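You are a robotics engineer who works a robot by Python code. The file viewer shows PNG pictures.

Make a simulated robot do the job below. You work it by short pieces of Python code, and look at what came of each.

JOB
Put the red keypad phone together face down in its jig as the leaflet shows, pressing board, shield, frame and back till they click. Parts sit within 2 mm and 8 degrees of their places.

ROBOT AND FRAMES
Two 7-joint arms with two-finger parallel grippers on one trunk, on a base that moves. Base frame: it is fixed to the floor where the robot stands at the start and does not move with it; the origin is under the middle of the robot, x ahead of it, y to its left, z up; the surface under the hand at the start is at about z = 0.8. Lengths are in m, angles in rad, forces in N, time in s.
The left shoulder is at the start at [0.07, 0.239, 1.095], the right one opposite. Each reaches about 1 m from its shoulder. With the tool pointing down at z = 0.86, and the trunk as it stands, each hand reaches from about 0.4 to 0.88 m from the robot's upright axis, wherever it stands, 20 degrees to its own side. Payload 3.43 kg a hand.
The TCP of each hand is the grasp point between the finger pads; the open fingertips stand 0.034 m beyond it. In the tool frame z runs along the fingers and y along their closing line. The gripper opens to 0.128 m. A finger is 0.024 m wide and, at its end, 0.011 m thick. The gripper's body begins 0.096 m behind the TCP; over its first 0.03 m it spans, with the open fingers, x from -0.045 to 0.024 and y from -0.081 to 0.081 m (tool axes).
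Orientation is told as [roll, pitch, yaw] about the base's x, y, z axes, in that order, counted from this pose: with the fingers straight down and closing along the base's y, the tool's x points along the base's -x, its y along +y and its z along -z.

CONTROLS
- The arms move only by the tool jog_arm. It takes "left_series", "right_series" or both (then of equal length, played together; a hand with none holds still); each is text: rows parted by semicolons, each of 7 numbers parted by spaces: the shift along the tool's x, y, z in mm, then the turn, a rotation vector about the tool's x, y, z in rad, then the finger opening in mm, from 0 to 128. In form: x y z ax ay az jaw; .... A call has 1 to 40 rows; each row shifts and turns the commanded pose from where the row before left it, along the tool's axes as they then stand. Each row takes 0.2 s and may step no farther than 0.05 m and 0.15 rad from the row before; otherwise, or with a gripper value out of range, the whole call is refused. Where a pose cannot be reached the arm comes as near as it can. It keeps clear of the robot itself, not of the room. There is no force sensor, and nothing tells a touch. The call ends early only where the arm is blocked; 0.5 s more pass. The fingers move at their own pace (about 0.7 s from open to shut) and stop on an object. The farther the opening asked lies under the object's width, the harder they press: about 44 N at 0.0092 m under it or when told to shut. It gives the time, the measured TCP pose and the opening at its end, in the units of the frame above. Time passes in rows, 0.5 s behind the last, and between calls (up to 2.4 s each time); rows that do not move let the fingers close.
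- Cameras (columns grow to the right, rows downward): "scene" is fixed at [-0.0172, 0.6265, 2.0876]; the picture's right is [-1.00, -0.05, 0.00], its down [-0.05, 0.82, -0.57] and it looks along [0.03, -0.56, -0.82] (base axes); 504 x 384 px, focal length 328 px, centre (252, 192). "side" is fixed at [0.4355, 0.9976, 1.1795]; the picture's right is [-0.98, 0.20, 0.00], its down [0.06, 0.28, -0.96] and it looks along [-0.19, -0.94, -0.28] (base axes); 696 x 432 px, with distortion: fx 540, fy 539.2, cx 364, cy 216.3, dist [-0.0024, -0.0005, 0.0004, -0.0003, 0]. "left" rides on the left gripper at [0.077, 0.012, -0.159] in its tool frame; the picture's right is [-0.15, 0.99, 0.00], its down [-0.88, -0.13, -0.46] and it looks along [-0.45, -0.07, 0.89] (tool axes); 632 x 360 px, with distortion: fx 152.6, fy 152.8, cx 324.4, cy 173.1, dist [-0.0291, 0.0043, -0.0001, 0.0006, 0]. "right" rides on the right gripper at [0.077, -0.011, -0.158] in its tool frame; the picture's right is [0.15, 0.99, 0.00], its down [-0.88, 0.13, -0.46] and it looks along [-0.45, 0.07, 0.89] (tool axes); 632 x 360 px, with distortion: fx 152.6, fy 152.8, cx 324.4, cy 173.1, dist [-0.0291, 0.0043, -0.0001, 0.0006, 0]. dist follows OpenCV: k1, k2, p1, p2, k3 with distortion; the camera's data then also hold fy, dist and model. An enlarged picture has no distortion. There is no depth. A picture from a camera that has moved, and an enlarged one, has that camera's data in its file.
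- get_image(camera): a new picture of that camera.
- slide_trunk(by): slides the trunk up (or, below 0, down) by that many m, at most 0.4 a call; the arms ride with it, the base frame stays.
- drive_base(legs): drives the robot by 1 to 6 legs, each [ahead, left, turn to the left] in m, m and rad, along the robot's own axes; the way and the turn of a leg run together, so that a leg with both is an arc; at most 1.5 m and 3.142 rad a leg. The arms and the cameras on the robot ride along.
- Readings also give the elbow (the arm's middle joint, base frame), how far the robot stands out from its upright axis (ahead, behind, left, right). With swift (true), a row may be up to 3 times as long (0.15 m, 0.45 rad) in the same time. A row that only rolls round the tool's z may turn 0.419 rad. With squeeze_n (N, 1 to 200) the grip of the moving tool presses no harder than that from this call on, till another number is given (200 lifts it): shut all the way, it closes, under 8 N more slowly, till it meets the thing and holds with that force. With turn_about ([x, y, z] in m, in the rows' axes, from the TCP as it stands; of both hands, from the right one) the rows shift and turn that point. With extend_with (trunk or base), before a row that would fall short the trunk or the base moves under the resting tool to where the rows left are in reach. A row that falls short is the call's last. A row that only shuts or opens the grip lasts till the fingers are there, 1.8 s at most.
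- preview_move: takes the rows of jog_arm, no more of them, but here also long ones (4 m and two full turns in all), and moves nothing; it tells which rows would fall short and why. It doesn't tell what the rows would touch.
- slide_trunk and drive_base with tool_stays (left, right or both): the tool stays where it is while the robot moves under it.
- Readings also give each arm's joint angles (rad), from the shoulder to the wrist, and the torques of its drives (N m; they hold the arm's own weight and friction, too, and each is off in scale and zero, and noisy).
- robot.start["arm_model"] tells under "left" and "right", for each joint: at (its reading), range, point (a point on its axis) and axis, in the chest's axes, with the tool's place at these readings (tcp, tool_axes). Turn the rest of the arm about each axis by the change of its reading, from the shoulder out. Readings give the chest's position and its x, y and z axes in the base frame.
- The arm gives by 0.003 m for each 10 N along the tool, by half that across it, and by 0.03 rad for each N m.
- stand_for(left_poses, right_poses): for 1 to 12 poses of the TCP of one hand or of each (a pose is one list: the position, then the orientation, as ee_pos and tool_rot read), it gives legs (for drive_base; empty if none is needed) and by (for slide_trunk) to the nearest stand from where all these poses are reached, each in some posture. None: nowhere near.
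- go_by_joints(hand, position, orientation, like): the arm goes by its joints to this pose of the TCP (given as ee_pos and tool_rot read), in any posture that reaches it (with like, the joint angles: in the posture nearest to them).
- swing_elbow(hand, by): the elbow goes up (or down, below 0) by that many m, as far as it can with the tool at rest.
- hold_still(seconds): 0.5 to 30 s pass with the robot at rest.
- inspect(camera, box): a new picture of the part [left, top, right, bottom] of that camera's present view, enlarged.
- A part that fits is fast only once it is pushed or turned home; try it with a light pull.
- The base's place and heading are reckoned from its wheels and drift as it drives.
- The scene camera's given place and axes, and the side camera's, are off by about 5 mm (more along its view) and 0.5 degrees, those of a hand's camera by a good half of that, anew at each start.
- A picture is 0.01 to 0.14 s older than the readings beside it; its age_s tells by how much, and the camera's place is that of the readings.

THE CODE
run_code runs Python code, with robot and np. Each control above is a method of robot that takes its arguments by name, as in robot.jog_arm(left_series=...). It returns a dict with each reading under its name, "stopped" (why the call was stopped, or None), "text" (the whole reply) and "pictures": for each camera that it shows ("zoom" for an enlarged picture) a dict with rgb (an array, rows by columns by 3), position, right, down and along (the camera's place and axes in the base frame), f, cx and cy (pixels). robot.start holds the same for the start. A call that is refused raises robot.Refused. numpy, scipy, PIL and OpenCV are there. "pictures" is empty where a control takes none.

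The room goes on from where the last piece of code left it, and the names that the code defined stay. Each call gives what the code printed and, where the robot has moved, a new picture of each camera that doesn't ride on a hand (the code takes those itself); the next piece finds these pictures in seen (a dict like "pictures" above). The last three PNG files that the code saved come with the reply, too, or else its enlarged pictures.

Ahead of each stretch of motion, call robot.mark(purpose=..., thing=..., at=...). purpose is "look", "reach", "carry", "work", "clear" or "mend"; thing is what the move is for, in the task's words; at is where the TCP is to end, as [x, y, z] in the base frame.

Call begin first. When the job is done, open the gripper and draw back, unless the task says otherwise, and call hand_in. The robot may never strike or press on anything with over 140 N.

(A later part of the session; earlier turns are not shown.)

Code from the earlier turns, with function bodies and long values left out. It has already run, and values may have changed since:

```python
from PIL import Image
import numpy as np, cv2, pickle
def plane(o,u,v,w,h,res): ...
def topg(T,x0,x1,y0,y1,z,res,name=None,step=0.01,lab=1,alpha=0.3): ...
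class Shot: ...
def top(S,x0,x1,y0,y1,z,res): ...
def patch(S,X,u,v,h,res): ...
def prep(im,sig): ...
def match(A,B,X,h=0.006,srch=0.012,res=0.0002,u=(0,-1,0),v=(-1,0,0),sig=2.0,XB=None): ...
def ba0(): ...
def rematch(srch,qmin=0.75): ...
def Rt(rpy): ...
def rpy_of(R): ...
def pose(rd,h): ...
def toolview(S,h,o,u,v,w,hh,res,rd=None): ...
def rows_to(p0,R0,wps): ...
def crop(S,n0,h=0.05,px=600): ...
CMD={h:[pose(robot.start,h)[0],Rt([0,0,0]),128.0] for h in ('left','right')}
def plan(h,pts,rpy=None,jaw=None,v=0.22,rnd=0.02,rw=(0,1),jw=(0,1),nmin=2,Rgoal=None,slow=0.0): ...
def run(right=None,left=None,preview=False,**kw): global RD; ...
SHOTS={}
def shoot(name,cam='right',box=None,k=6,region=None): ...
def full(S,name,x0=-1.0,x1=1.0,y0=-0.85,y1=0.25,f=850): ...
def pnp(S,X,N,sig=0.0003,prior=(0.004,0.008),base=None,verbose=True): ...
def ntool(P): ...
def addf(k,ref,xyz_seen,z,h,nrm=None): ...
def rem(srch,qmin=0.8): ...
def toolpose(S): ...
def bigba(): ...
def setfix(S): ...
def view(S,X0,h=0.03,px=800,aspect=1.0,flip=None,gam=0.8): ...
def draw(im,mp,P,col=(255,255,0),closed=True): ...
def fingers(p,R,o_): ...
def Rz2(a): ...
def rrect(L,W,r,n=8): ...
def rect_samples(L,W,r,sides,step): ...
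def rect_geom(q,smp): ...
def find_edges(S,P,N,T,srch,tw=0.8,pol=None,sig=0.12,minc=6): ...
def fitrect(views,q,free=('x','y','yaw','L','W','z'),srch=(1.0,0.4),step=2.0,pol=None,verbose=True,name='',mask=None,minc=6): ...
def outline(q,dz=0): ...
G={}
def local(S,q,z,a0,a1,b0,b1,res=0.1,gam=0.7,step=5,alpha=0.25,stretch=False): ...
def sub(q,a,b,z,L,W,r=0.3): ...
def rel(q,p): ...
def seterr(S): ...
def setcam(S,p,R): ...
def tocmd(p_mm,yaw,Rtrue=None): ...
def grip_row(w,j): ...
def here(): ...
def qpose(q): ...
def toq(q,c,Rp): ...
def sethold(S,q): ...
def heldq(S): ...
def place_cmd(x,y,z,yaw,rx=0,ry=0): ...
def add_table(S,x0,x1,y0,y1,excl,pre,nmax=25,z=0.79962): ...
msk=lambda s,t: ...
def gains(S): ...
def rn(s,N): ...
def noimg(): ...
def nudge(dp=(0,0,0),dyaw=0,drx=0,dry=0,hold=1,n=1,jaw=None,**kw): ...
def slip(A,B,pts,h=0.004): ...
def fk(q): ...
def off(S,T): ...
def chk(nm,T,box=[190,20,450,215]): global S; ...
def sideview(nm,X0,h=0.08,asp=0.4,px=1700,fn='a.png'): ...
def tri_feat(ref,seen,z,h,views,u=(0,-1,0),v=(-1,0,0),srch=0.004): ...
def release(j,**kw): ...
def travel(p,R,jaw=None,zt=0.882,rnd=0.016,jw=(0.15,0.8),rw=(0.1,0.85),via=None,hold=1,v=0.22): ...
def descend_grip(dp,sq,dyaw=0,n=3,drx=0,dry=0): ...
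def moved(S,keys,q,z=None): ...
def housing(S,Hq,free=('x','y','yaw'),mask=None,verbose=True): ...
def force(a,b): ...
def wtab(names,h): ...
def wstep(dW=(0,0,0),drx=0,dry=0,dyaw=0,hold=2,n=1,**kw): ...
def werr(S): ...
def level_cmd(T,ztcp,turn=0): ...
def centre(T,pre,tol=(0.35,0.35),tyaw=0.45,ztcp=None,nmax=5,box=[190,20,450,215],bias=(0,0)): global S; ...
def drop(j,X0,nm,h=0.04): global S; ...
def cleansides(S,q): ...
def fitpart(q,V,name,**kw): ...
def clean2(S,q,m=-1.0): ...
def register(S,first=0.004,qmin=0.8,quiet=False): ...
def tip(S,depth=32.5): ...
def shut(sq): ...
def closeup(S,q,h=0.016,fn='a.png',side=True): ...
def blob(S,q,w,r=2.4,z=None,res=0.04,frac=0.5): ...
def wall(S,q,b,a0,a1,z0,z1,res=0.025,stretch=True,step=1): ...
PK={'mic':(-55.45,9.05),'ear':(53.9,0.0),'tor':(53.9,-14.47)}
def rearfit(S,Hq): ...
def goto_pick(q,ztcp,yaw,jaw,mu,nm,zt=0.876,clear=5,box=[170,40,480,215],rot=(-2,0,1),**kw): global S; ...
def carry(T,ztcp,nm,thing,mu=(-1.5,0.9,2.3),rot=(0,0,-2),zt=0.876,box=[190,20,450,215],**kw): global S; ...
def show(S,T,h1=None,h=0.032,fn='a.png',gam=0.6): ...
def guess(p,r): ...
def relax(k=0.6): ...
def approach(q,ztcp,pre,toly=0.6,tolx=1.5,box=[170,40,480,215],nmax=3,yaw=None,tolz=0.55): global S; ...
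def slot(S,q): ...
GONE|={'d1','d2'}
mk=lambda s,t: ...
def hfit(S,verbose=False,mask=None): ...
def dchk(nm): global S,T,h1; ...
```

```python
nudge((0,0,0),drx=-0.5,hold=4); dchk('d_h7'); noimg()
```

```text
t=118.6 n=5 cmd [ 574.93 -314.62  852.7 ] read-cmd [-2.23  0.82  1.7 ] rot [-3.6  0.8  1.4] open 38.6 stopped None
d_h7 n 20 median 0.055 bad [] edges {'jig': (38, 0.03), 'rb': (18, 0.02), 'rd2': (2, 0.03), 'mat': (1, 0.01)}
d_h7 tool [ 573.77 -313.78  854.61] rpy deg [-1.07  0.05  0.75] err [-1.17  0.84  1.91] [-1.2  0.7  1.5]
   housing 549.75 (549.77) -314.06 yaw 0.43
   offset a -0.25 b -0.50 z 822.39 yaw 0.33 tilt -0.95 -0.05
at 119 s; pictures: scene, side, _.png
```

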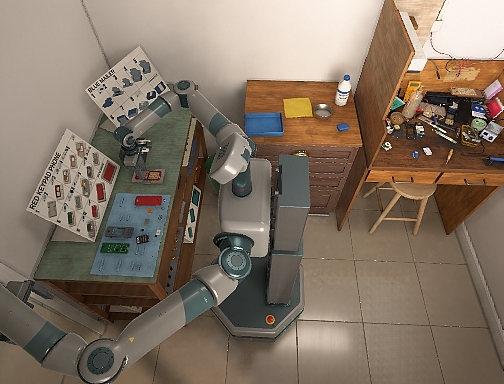

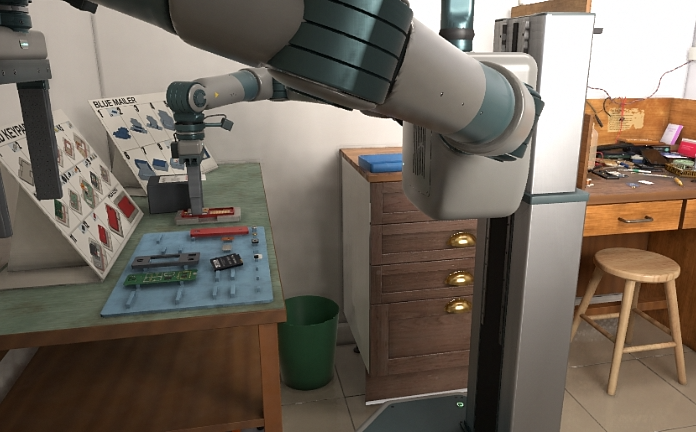

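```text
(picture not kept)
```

```python
robot.mark(purpose='clear',thing='display',at=[0.5738,-0.3133,0.8546])
p,R,j=CMD['right']; p1=p+[0,0.00145,0]
run(right=[(p1,R,0),(p1,R,46),(p1,R,46),(p1,R,46)])
S=shoot('d_rel',box=[190,20,450,215]); register(S,0.002); h1=hfit(S)
im,mp,inv=view(S,[0.574,-0.314,0.815],0.04,1100,1.0); Image.fromarray(im).save('a.png')
sideview('sd',[0.574,-0.314,0.817],h=0.045,fn='b.png');
```

```text
t=119.7 n=4 cmd [ 574.93 -313.17  852.7 ] read-cmd [-0.63  1.57  2.8 ] rot [-3.6  2.8  1.4] open 45.4 stopped None
d_rel n 20 median 0.057 bad [] edges {'jig': (39, 0.04), 'rb': (18, 0.02), 'rd2': (3, 0.02), 'mat': (1, 0.03)}
d_rel tool [ 573.7  -311.52  854.7 ] rpy deg [-1.07  0.1   0.75] err [-1.24  1.65  2.  ] [-1.3  1.5  1.5]
   housing 549.90 (549.92) -314.41 yaw 0.49
at 120 s; pictures: scene, side, a.png, b.png
```

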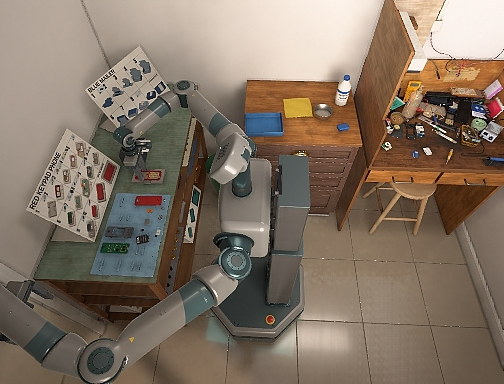

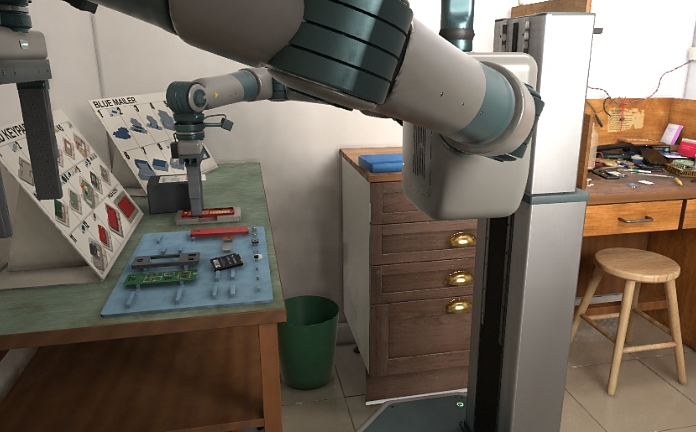

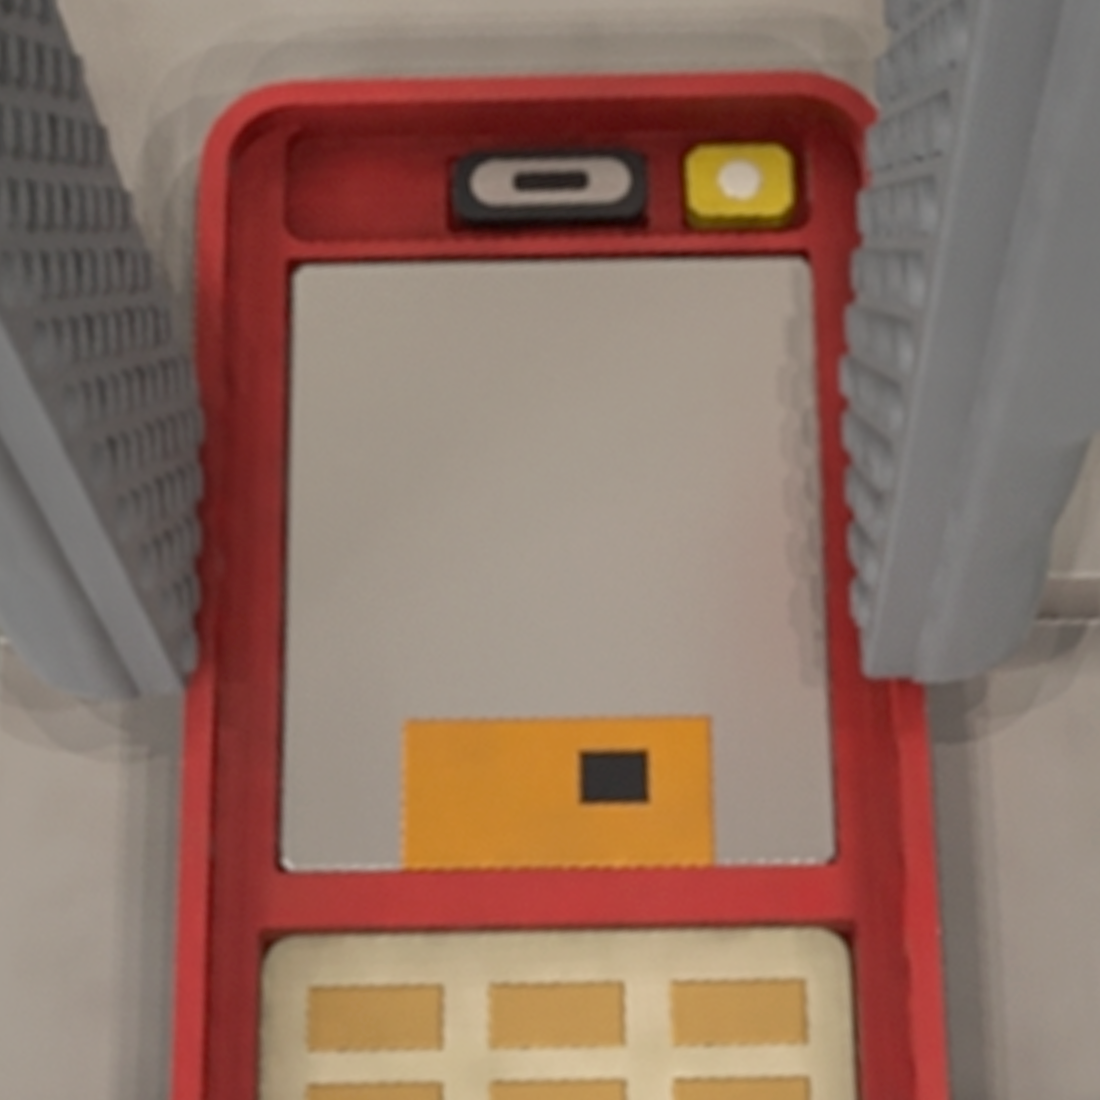

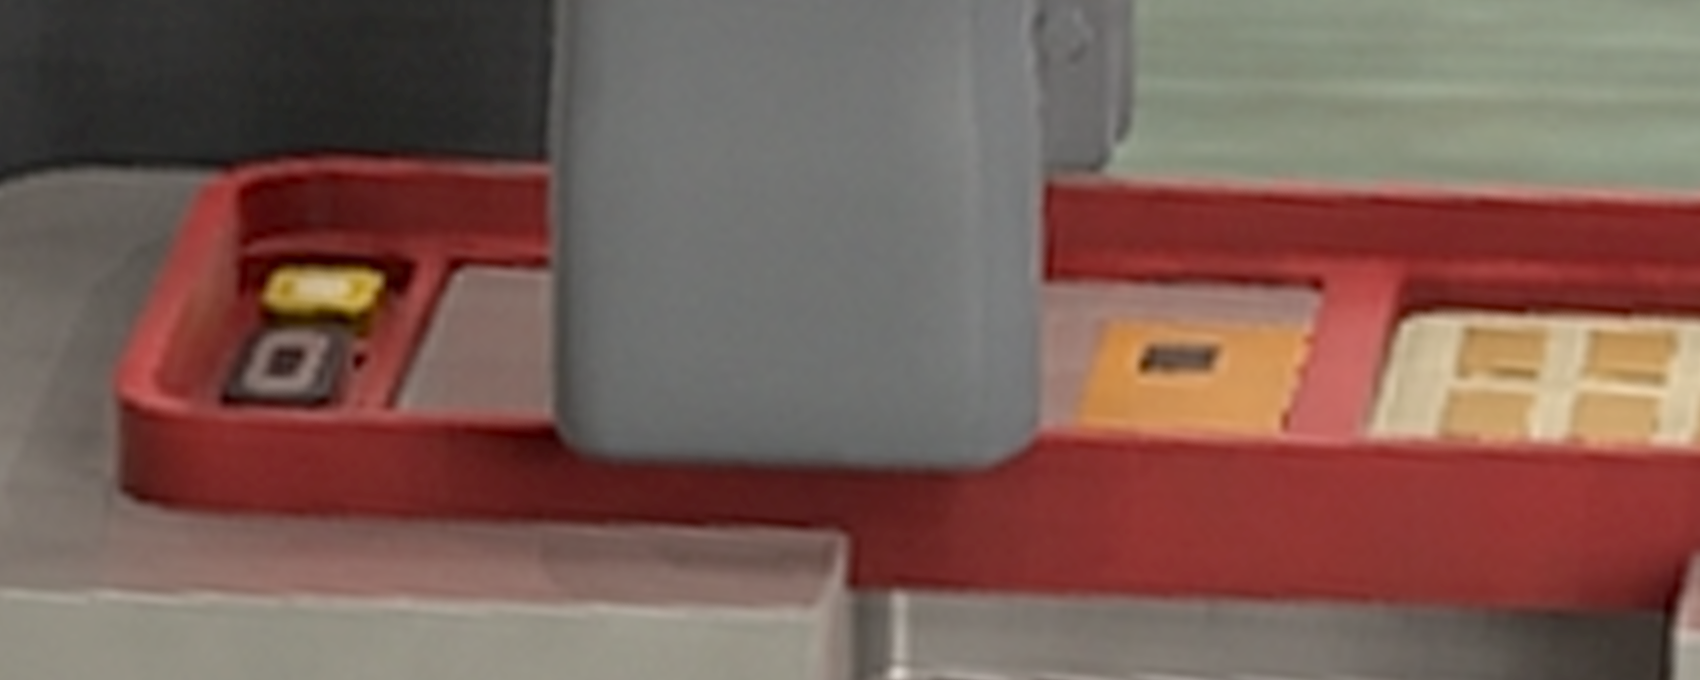

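```python
HQ=dict(h1); Sd=SHOTS['sd']
im,mp,inv=view(Sd,[0.600,-0.318,0.815],0.02,900,0.6)
qt=sub(HQ,*PK['tor'],814.4,6,8,1.2)
for z,col in ((814.4,(0,255,0)),(816.2,(255,0,255))):
    c=blob(S,dict(qt,z=z),(-0.3,-0.3,1.0)); print(z,rel(HQ,dict(qt,x=c[0],y=c[1],z=z))); draw(im,mp,outline(dict(qt,x=c[0],y=c[1],z=z)),col)
draw(im,mp,outline(dict(HQ,r=7)),(255,255,0))
Image.fromarray(im).save('a.png')
B=G['board']
a=local(SHOTS['v3'],B,B['z'],-64,64,-30,30,res=0.1,gam=0.7,alpha=0.12)
b=local(SHOTS['v2'],B,B['z'],-64,64,-30,30,res=0.1,gam=0.7,alpha=0.12)
c=local(SHOTS['v3'],G['hous'],816.3,-64,64,-30,30,res=0.1,gam=0.6,alpha=0.12)
Image.fromarray(np.hstack([a,b,c])).save('b.png')
```

```text
814.4 [ 54.26 -14.54  -4.45   0.     6.     8.  ]
816.2 [ 53.33 -14.45  -2.65   0.     6.     8.  ]
at 120 s; pictures: a.png, b.png
```

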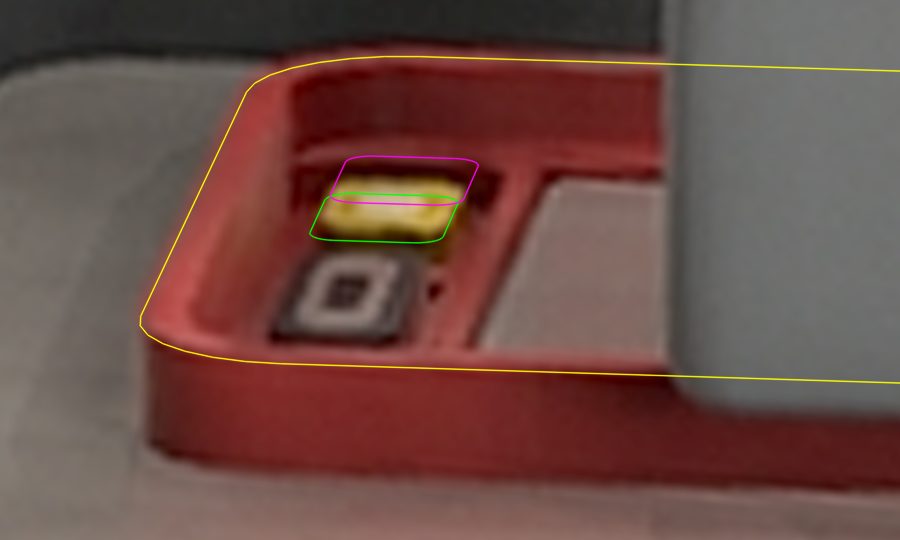

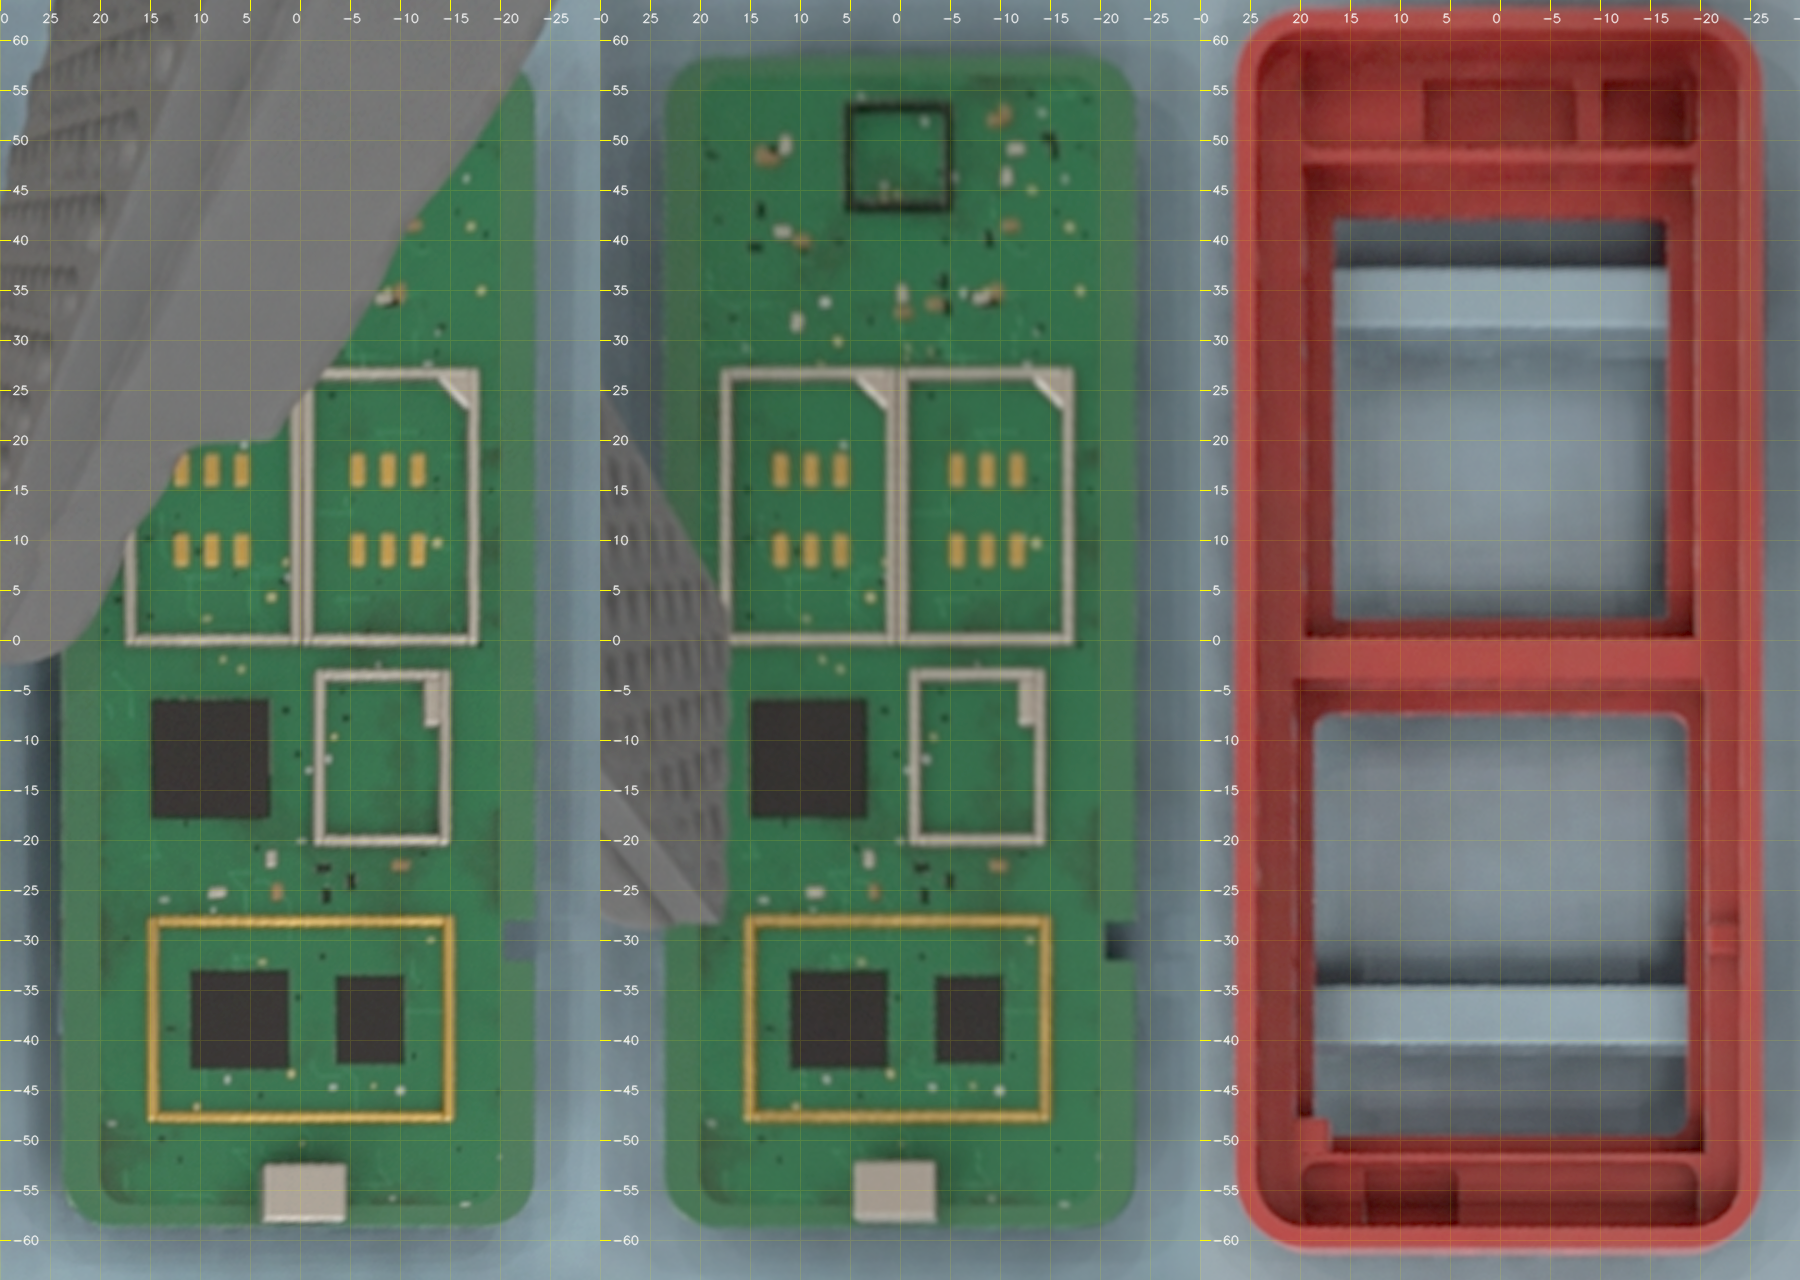

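```python
q=G['board']
robot.mark(purpose='reach',thing='board',at=[q['x']/1000,q['y']/1000,0.8452])
goto_pick(q,845.2,q['yaw'],55,(-1.5,0.7,1.2),'b_hov',clear=3.5,box=[150,10,490,215])
print(tip(S)); print(moved(S,['b%d'%i for i in range(1,12)],q)); closeup(S,q,h=0.07)
```

```text
t=123.4 n=18 cmd [604.84  73.46 847.5 ] read-cmd [-1.44  1.34  1.6 ] rot [1.  3.  3.1] open 54.9 stopped None
b_hov n 26 median 0.064 bad ['t10'] edges {'rd2': (10, 0.06), 'rh1': (18, 0.04), 'mat': (43, 0.04), 'rd1': (10, 0.01), 'rk1': (15, 0.2), 'rk2': (15, 0.18), 'rb': (14, 0.04)}
b_hov tool [604.17  74.62 848.69] rpy deg [ 0.15 -0.12  0.61] err [-0.66  1.15  1.19] [ 0.7 -2.2  2.7]
(array([604.242 ,  74.7055, 816.1906]), np.float64(848.6903762967947))
moved 11 [ 0.03 -0.03] deg -0.01 scale 1.0010
{'x': np.float64(603.3635955882579), 'y': np.float64(74.1340878057945), 'yaw': np.float64(0.4961075009767538), 'L': 116.9089007658366, 'W': 47.06590002989177, 'z': 812.3677580848247, 'r': 5}
at 123 s; pictures: scene, side, a.png
```

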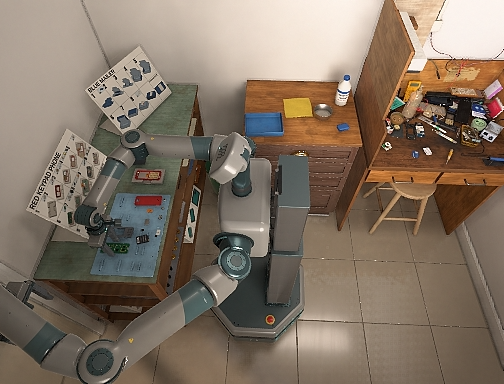

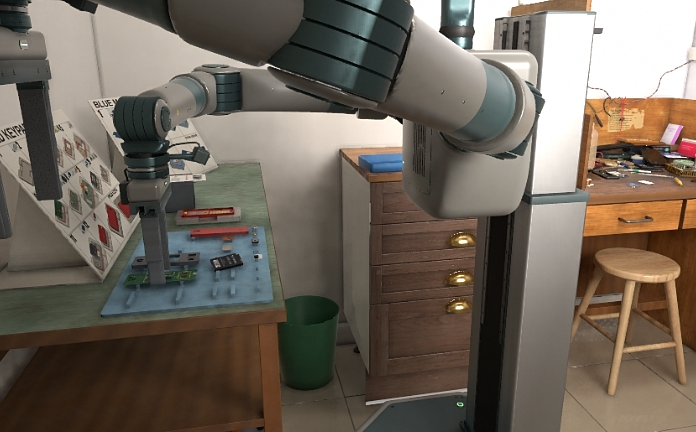

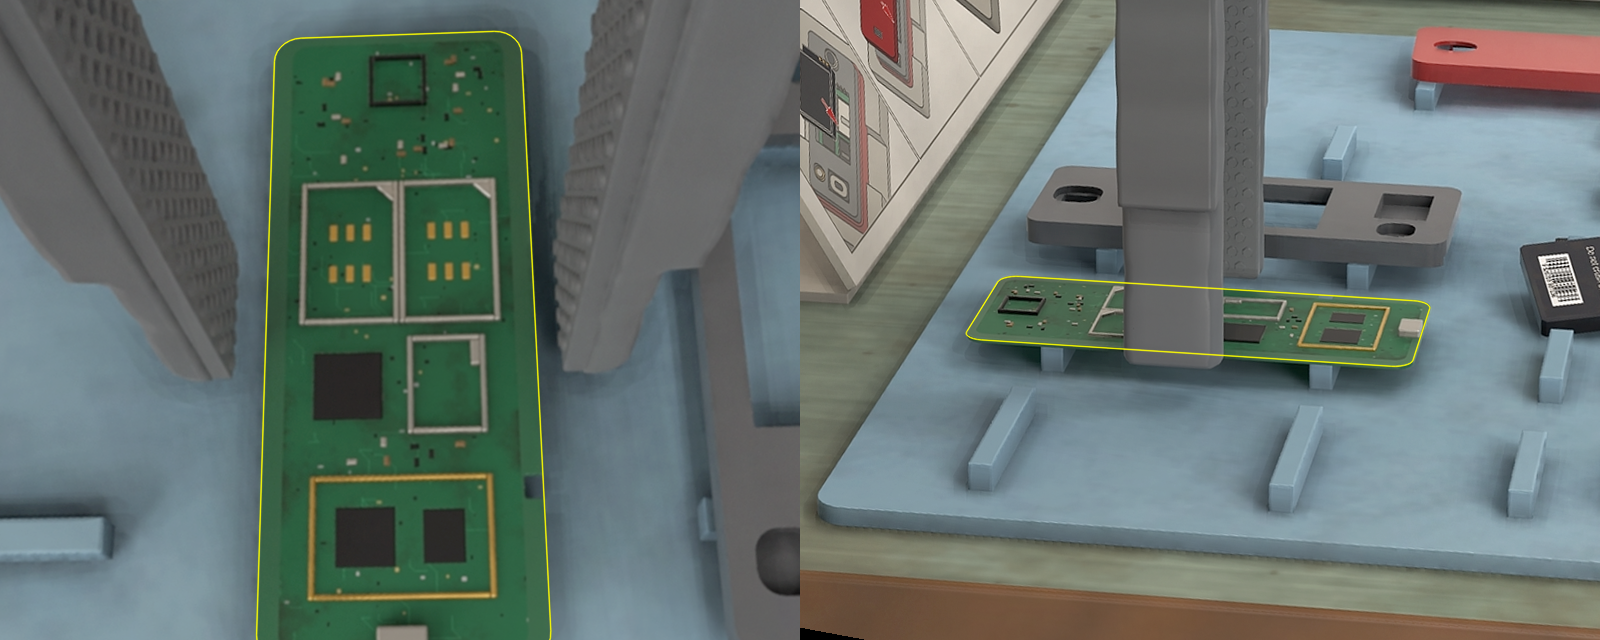

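```python
ok=approach(q,845.0,'b_a',toly=0.9,tolx=2.0,tolz=0.6,nmax=2,box=[150,10,490,215]); print(ok)
if ok:
    shut(5); BK=['b%d'%i for i in range(1,12)]; GONE|=set(BK)
    S=shoot('b_grip',box=[150,10,490,215]); register(S,0.003)
    qg=moved(S,BK,q); closeup(S,qg,h=0.07)
```

```text
to go (tool x,y) [ 0.91 -0.53] z -3.69 yaw 0.00
t=124.7 n=6 cmd [604.43  73.2  843.81] read-cmd [-1.73  1.6   2.49] rot [1.  3.  3.1] open 54.9 stopped None
b_a0 n 26 median 0.064 bad ['t6', 't10'] edges {'rd2': (10, 0.07), 'rh1': (18, 0.03), 'mat': (44, 0.03), 'rd1': (10, 0.01), 'rk1': (15, 0.22), 'rk2': (15, 0.18), 'rb': (14, 0.05)}
b_a0 tool [603.26  74.25 845.93] rpy deg [ 0.16 -0.13  0.6 ] err [-1.17  1.05  2.12] [ 0.8 -2.2  2.7]
   to go (tool x,y) [-0.   -0.17] z -0.93 yaw 0.00
t=125.6 n=4 cmd [604.43  73.2  842.88] read-cmd [-2.53  0.9   1.72] rot [1.  3.  3.1] open 54.9 stopped None
b_a1 n 25 median 0.058 bad ['t10'] edges {'rd2': (10, 0.06), 'rh1': (18, 0.03), 'mat': (44, 0.02), 'rd1': (10, 0.01), 'rk1': (15, 0.21), 'rk2': (15, 0.2), 'rb': (13, 0.06)}
b_a1 tool [603.31  74.08 844.86] rpy deg [ 0.17 -0.11  0.61] err [-1.13  0.88  1.98] [ 0.9 -1.9  2.8]
   to go (tool x,y) [ 0.03 -0.01] z 0.14 yaw 0.00
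True
t=126.7 n=1 cmd [604.43  73.2  842.88] read-cmd [-2.33  1.4   1.62] rot [-1.   5.   3.1] open 46.9 stopped None
b_grip n 14 median 0.055 bad ['t10'] edges {'rd2': (10, 0.08), 'rh1': (18, 0.01), 'mat': (41, 0.03), 'rd1': (10, 0.02), 'rk1': (15, 0.18), 'rk2': (15, 0.17), 'rb': (13, 0.07)}
b_grip tool [603.48  74.5  844.81] rpy deg [ 0.08 -0.01  0.59] err [-0.95  1.3   1.93] [-0.6 -0.1  2.4]
moved 11 [0.11 0.27] deg -0.03 scale 1.0013
at 127 s; pictures: scene, side, a.png
```

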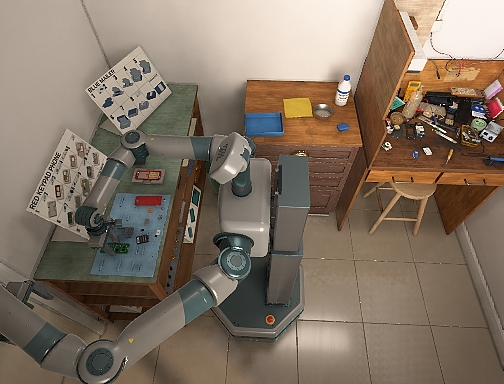

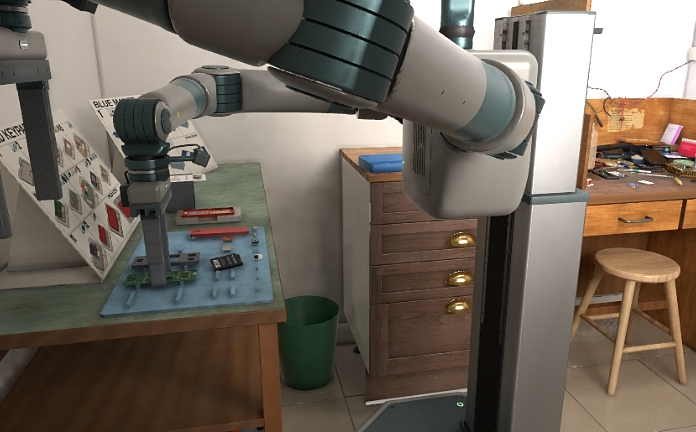

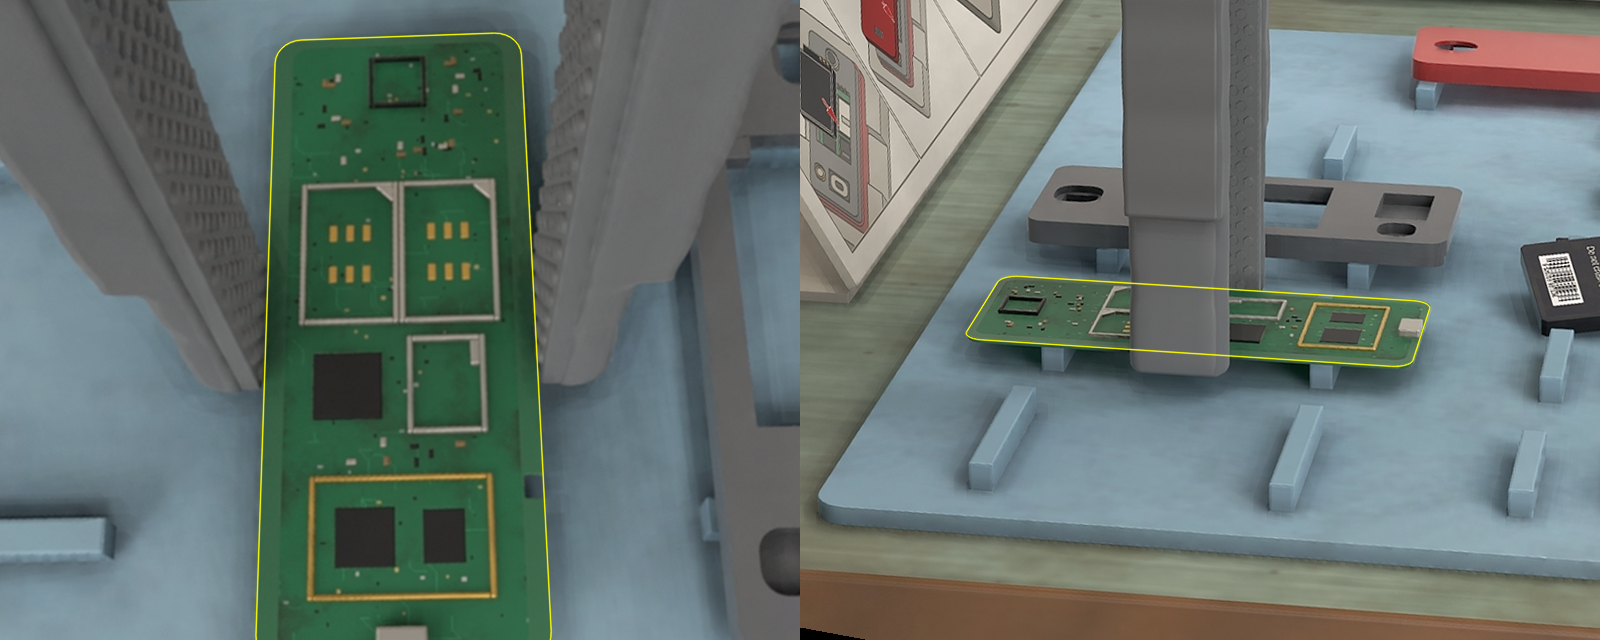

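```python
sethold(S,dict(qg,z=qg['z']+0.1,x=qg['x']-0.04)); Sg=S
T=dict(HQ,z=816.5,L=118,W=48,r=5)
carry(T,854.7,'b_h1','board',mu=(-1.0,1.0,2.0),box=[180,10,460,215])
off(S,T); print(slip(Sg,S,[(-38,6,0),(-12,9,0),(13,-9,0),(34,-5,0),(48,12,0)])); show(S,T,HQ,h=0.075)
Sd,im,mp,_=sideview('sd',[0.55,-0.314,0.819],h=0.08,fn='b.png'); draw(im,mp,outline(heldq(S)),(0,255,255)); Image.fromarray(im).save('b.png')
```

```text
in hand [ 0.08 -0.11 32.34] [-0.08  0.01 -0.11]
t=131.1 n=19 cmd [ 550.99 -315.31  852.7 ] read-cmd [-2.19  1.21  1.7 ] rot [ 0.9  5.  -1.5] open 46.9 stopped None
b_h1 n 25 median 0.051 bad [] edges {'jig': (28, 0.02), 'rd1': (9, 0.08), 'rd2': (6, 0.03), 'mat': (3, 0.02)}
b_h1 tool [ 550.06 -313.92  855.11] rpy deg [0.14 0.08 0.62] err [-0.93  1.38  2.41] [ 2.4  1.3 -1.7]
   offset a 0.03 b 0.46 z 822.76 yaw 0.02 tilt 0.06 0.08
[[-0.04, -0.11, 0.96], [0.52, -0.72, 0.03], [0.01, 0.06, 0.99], [0.02, 0.08, 0.99], [0.02, 0.11, 0.99]]
at 131 s; pictures: scene, side, a.png, b.png
```

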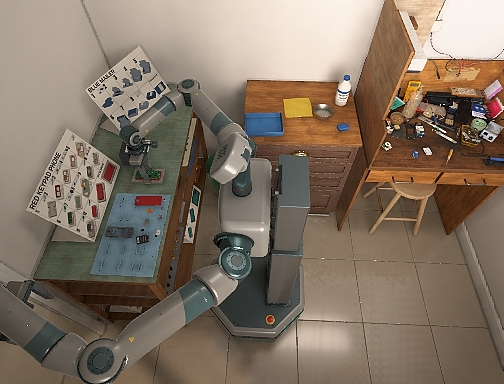

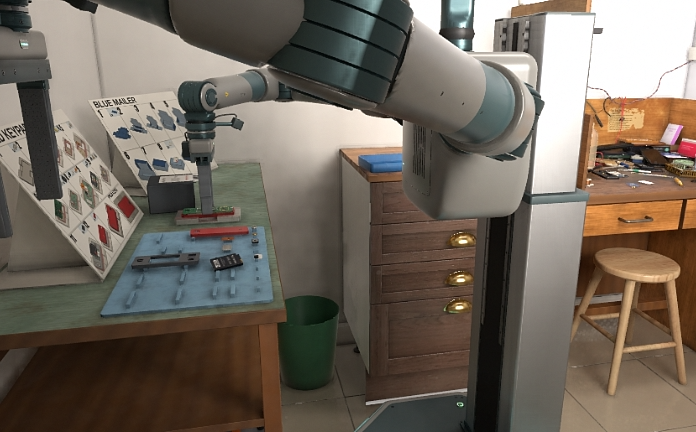

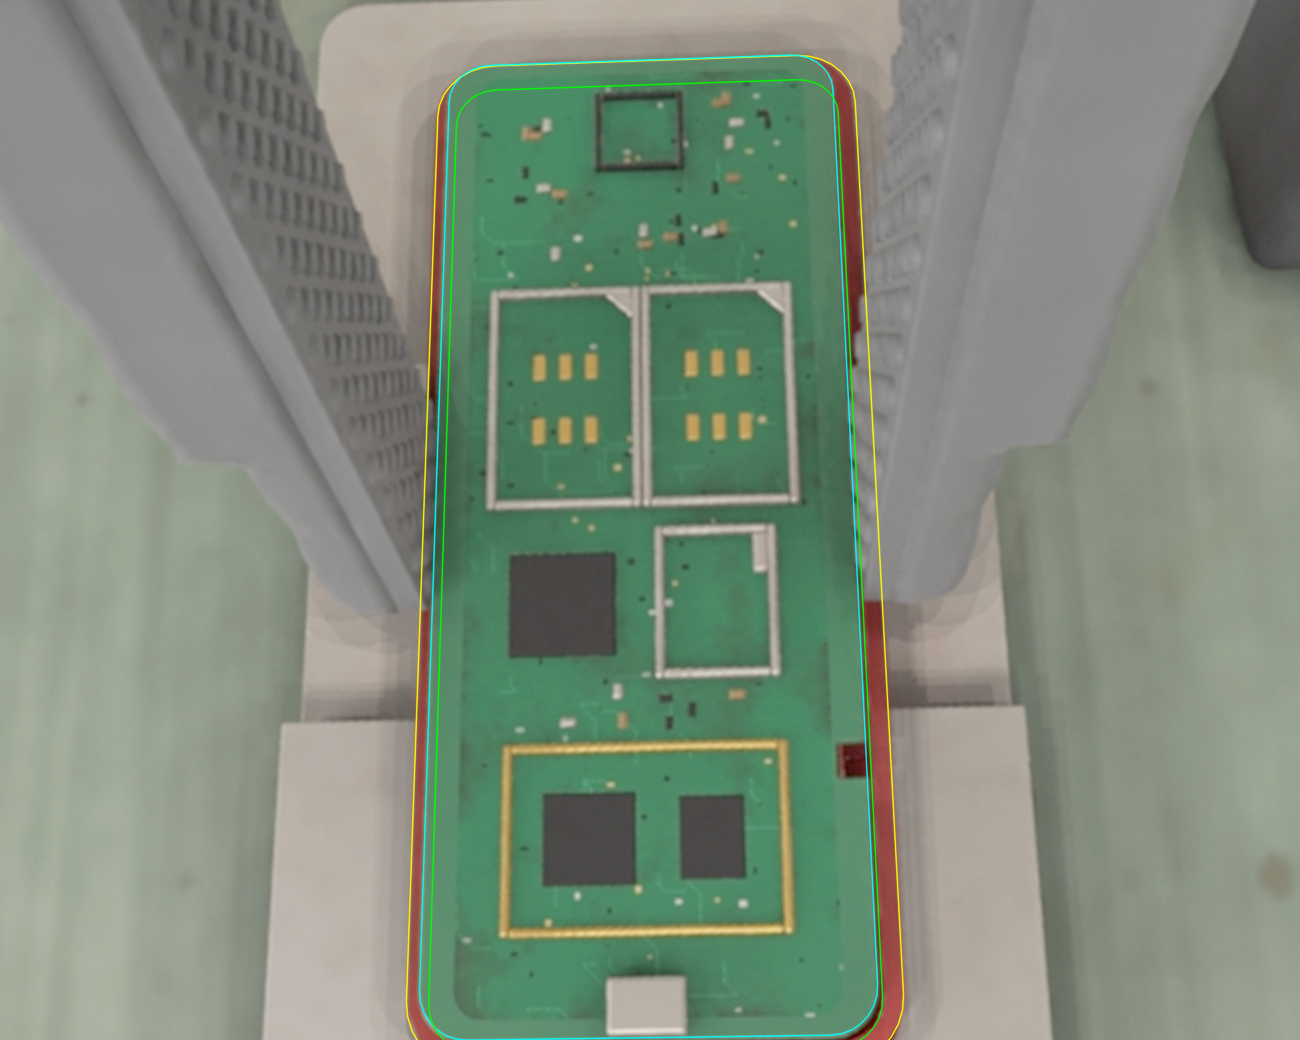

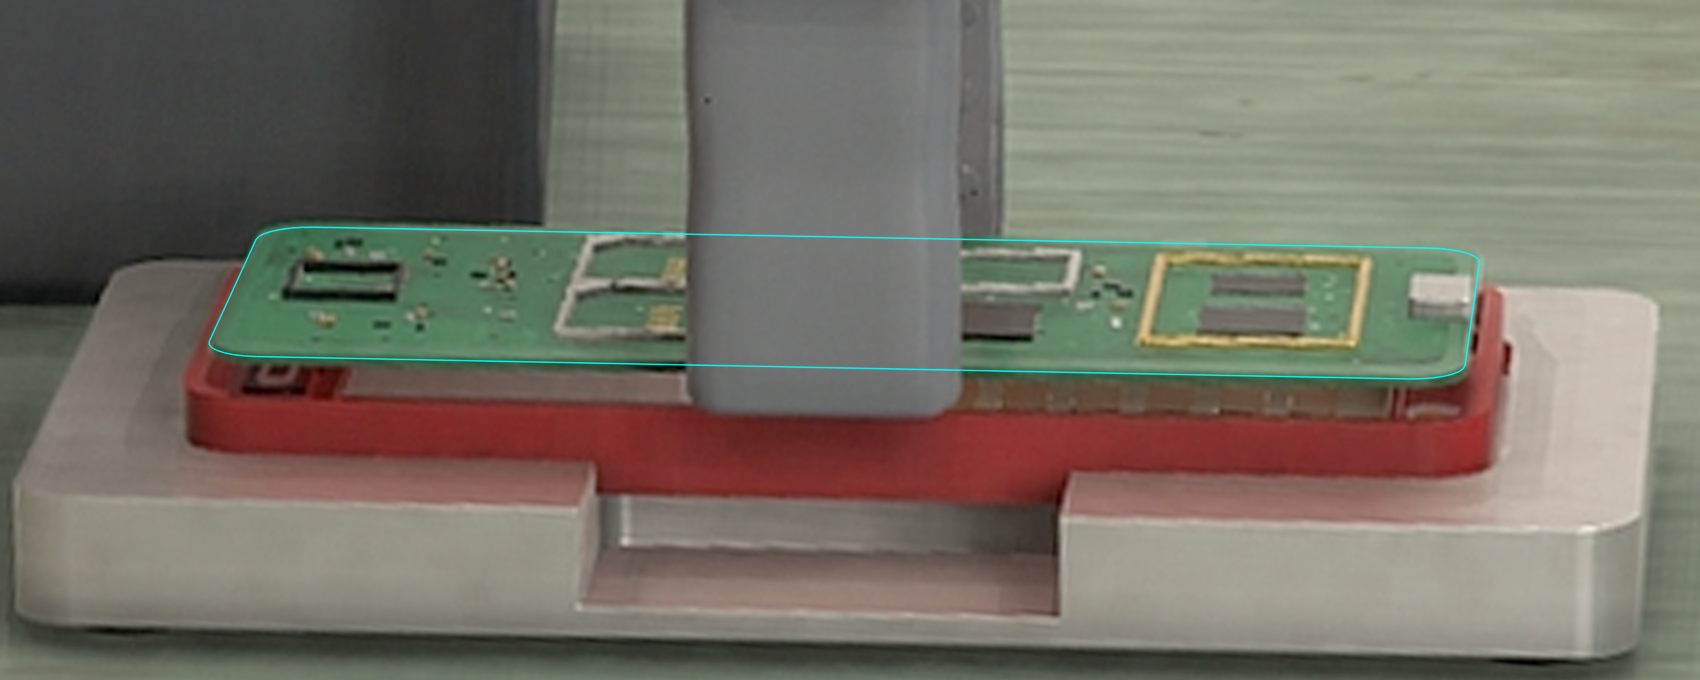

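```python
hh=fitrect([(S,'LR')],dict(HQ,L=122.07,W=52.1,r=7),free=('y','yaw'),srch=(0.6,0.35),pol=(-1,1,1),name='housing',mask=lambda s,t:t<-14 or t>36)
off(S,dict(T,y=hh['y'],yaw=hh['yaw']))
robot.mark(purpose='clear',thing='board',at=[0.550,-0.3144,0.855])
p,R,j=CMD['right']; p1=p+[0,-0.0009,0]
run(right=[(p1,R,0),(p1,R,54),(p1,R,54),(p1,R,54)])
S=shoot('b_rel',box=[180,10,460,215]); register(S,0.002); h1=hfit(S)
im,mp,inv=view(S,[0.55,-0.314,0.815],0.05,900,1.45); Image.fromarray(im).save('a.png')
sideview('sd',[0.55,-0.314,0.817],h=0.08,fn='b.png');
```

```text
housing L=122.07 W=52.10 r=7.00 x=549.91 y=-314.39 z=818.85 rx=0.00 ry=0.00 yaw=0.61  | b_h1 L28:-0.04 R29:-0.04
   offset a 0.03 b 0.43 z 822.76 yaw -0.10 tilt 0.06 0.08
t=132.2 n=4 cmd [ 550.99 -316.21  852.7 ] read-cmd [-2.19  1.81  1.8 ] rot [-0.1  5.  -2.5] open 54.0 stopped None
b_rel n 24 median 0.052 bad [] edges {'jig': (36, 0.03), 'rd1': (9, 0.07), 'rd2': (6, 0.03), 'mat': (3, 0.03)}
b_rel tool [ 549.94 -314.08  855.2 ] rpy deg [0.12 0.13 0.6 ] err [-1.05  2.12  2.5 ] [ 2.1  2.3 -2. ]
   housing 549.90 (549.93) -314.27 yaw 0.69
at 132 s; pictures: scene, side, a.png, b.png
```

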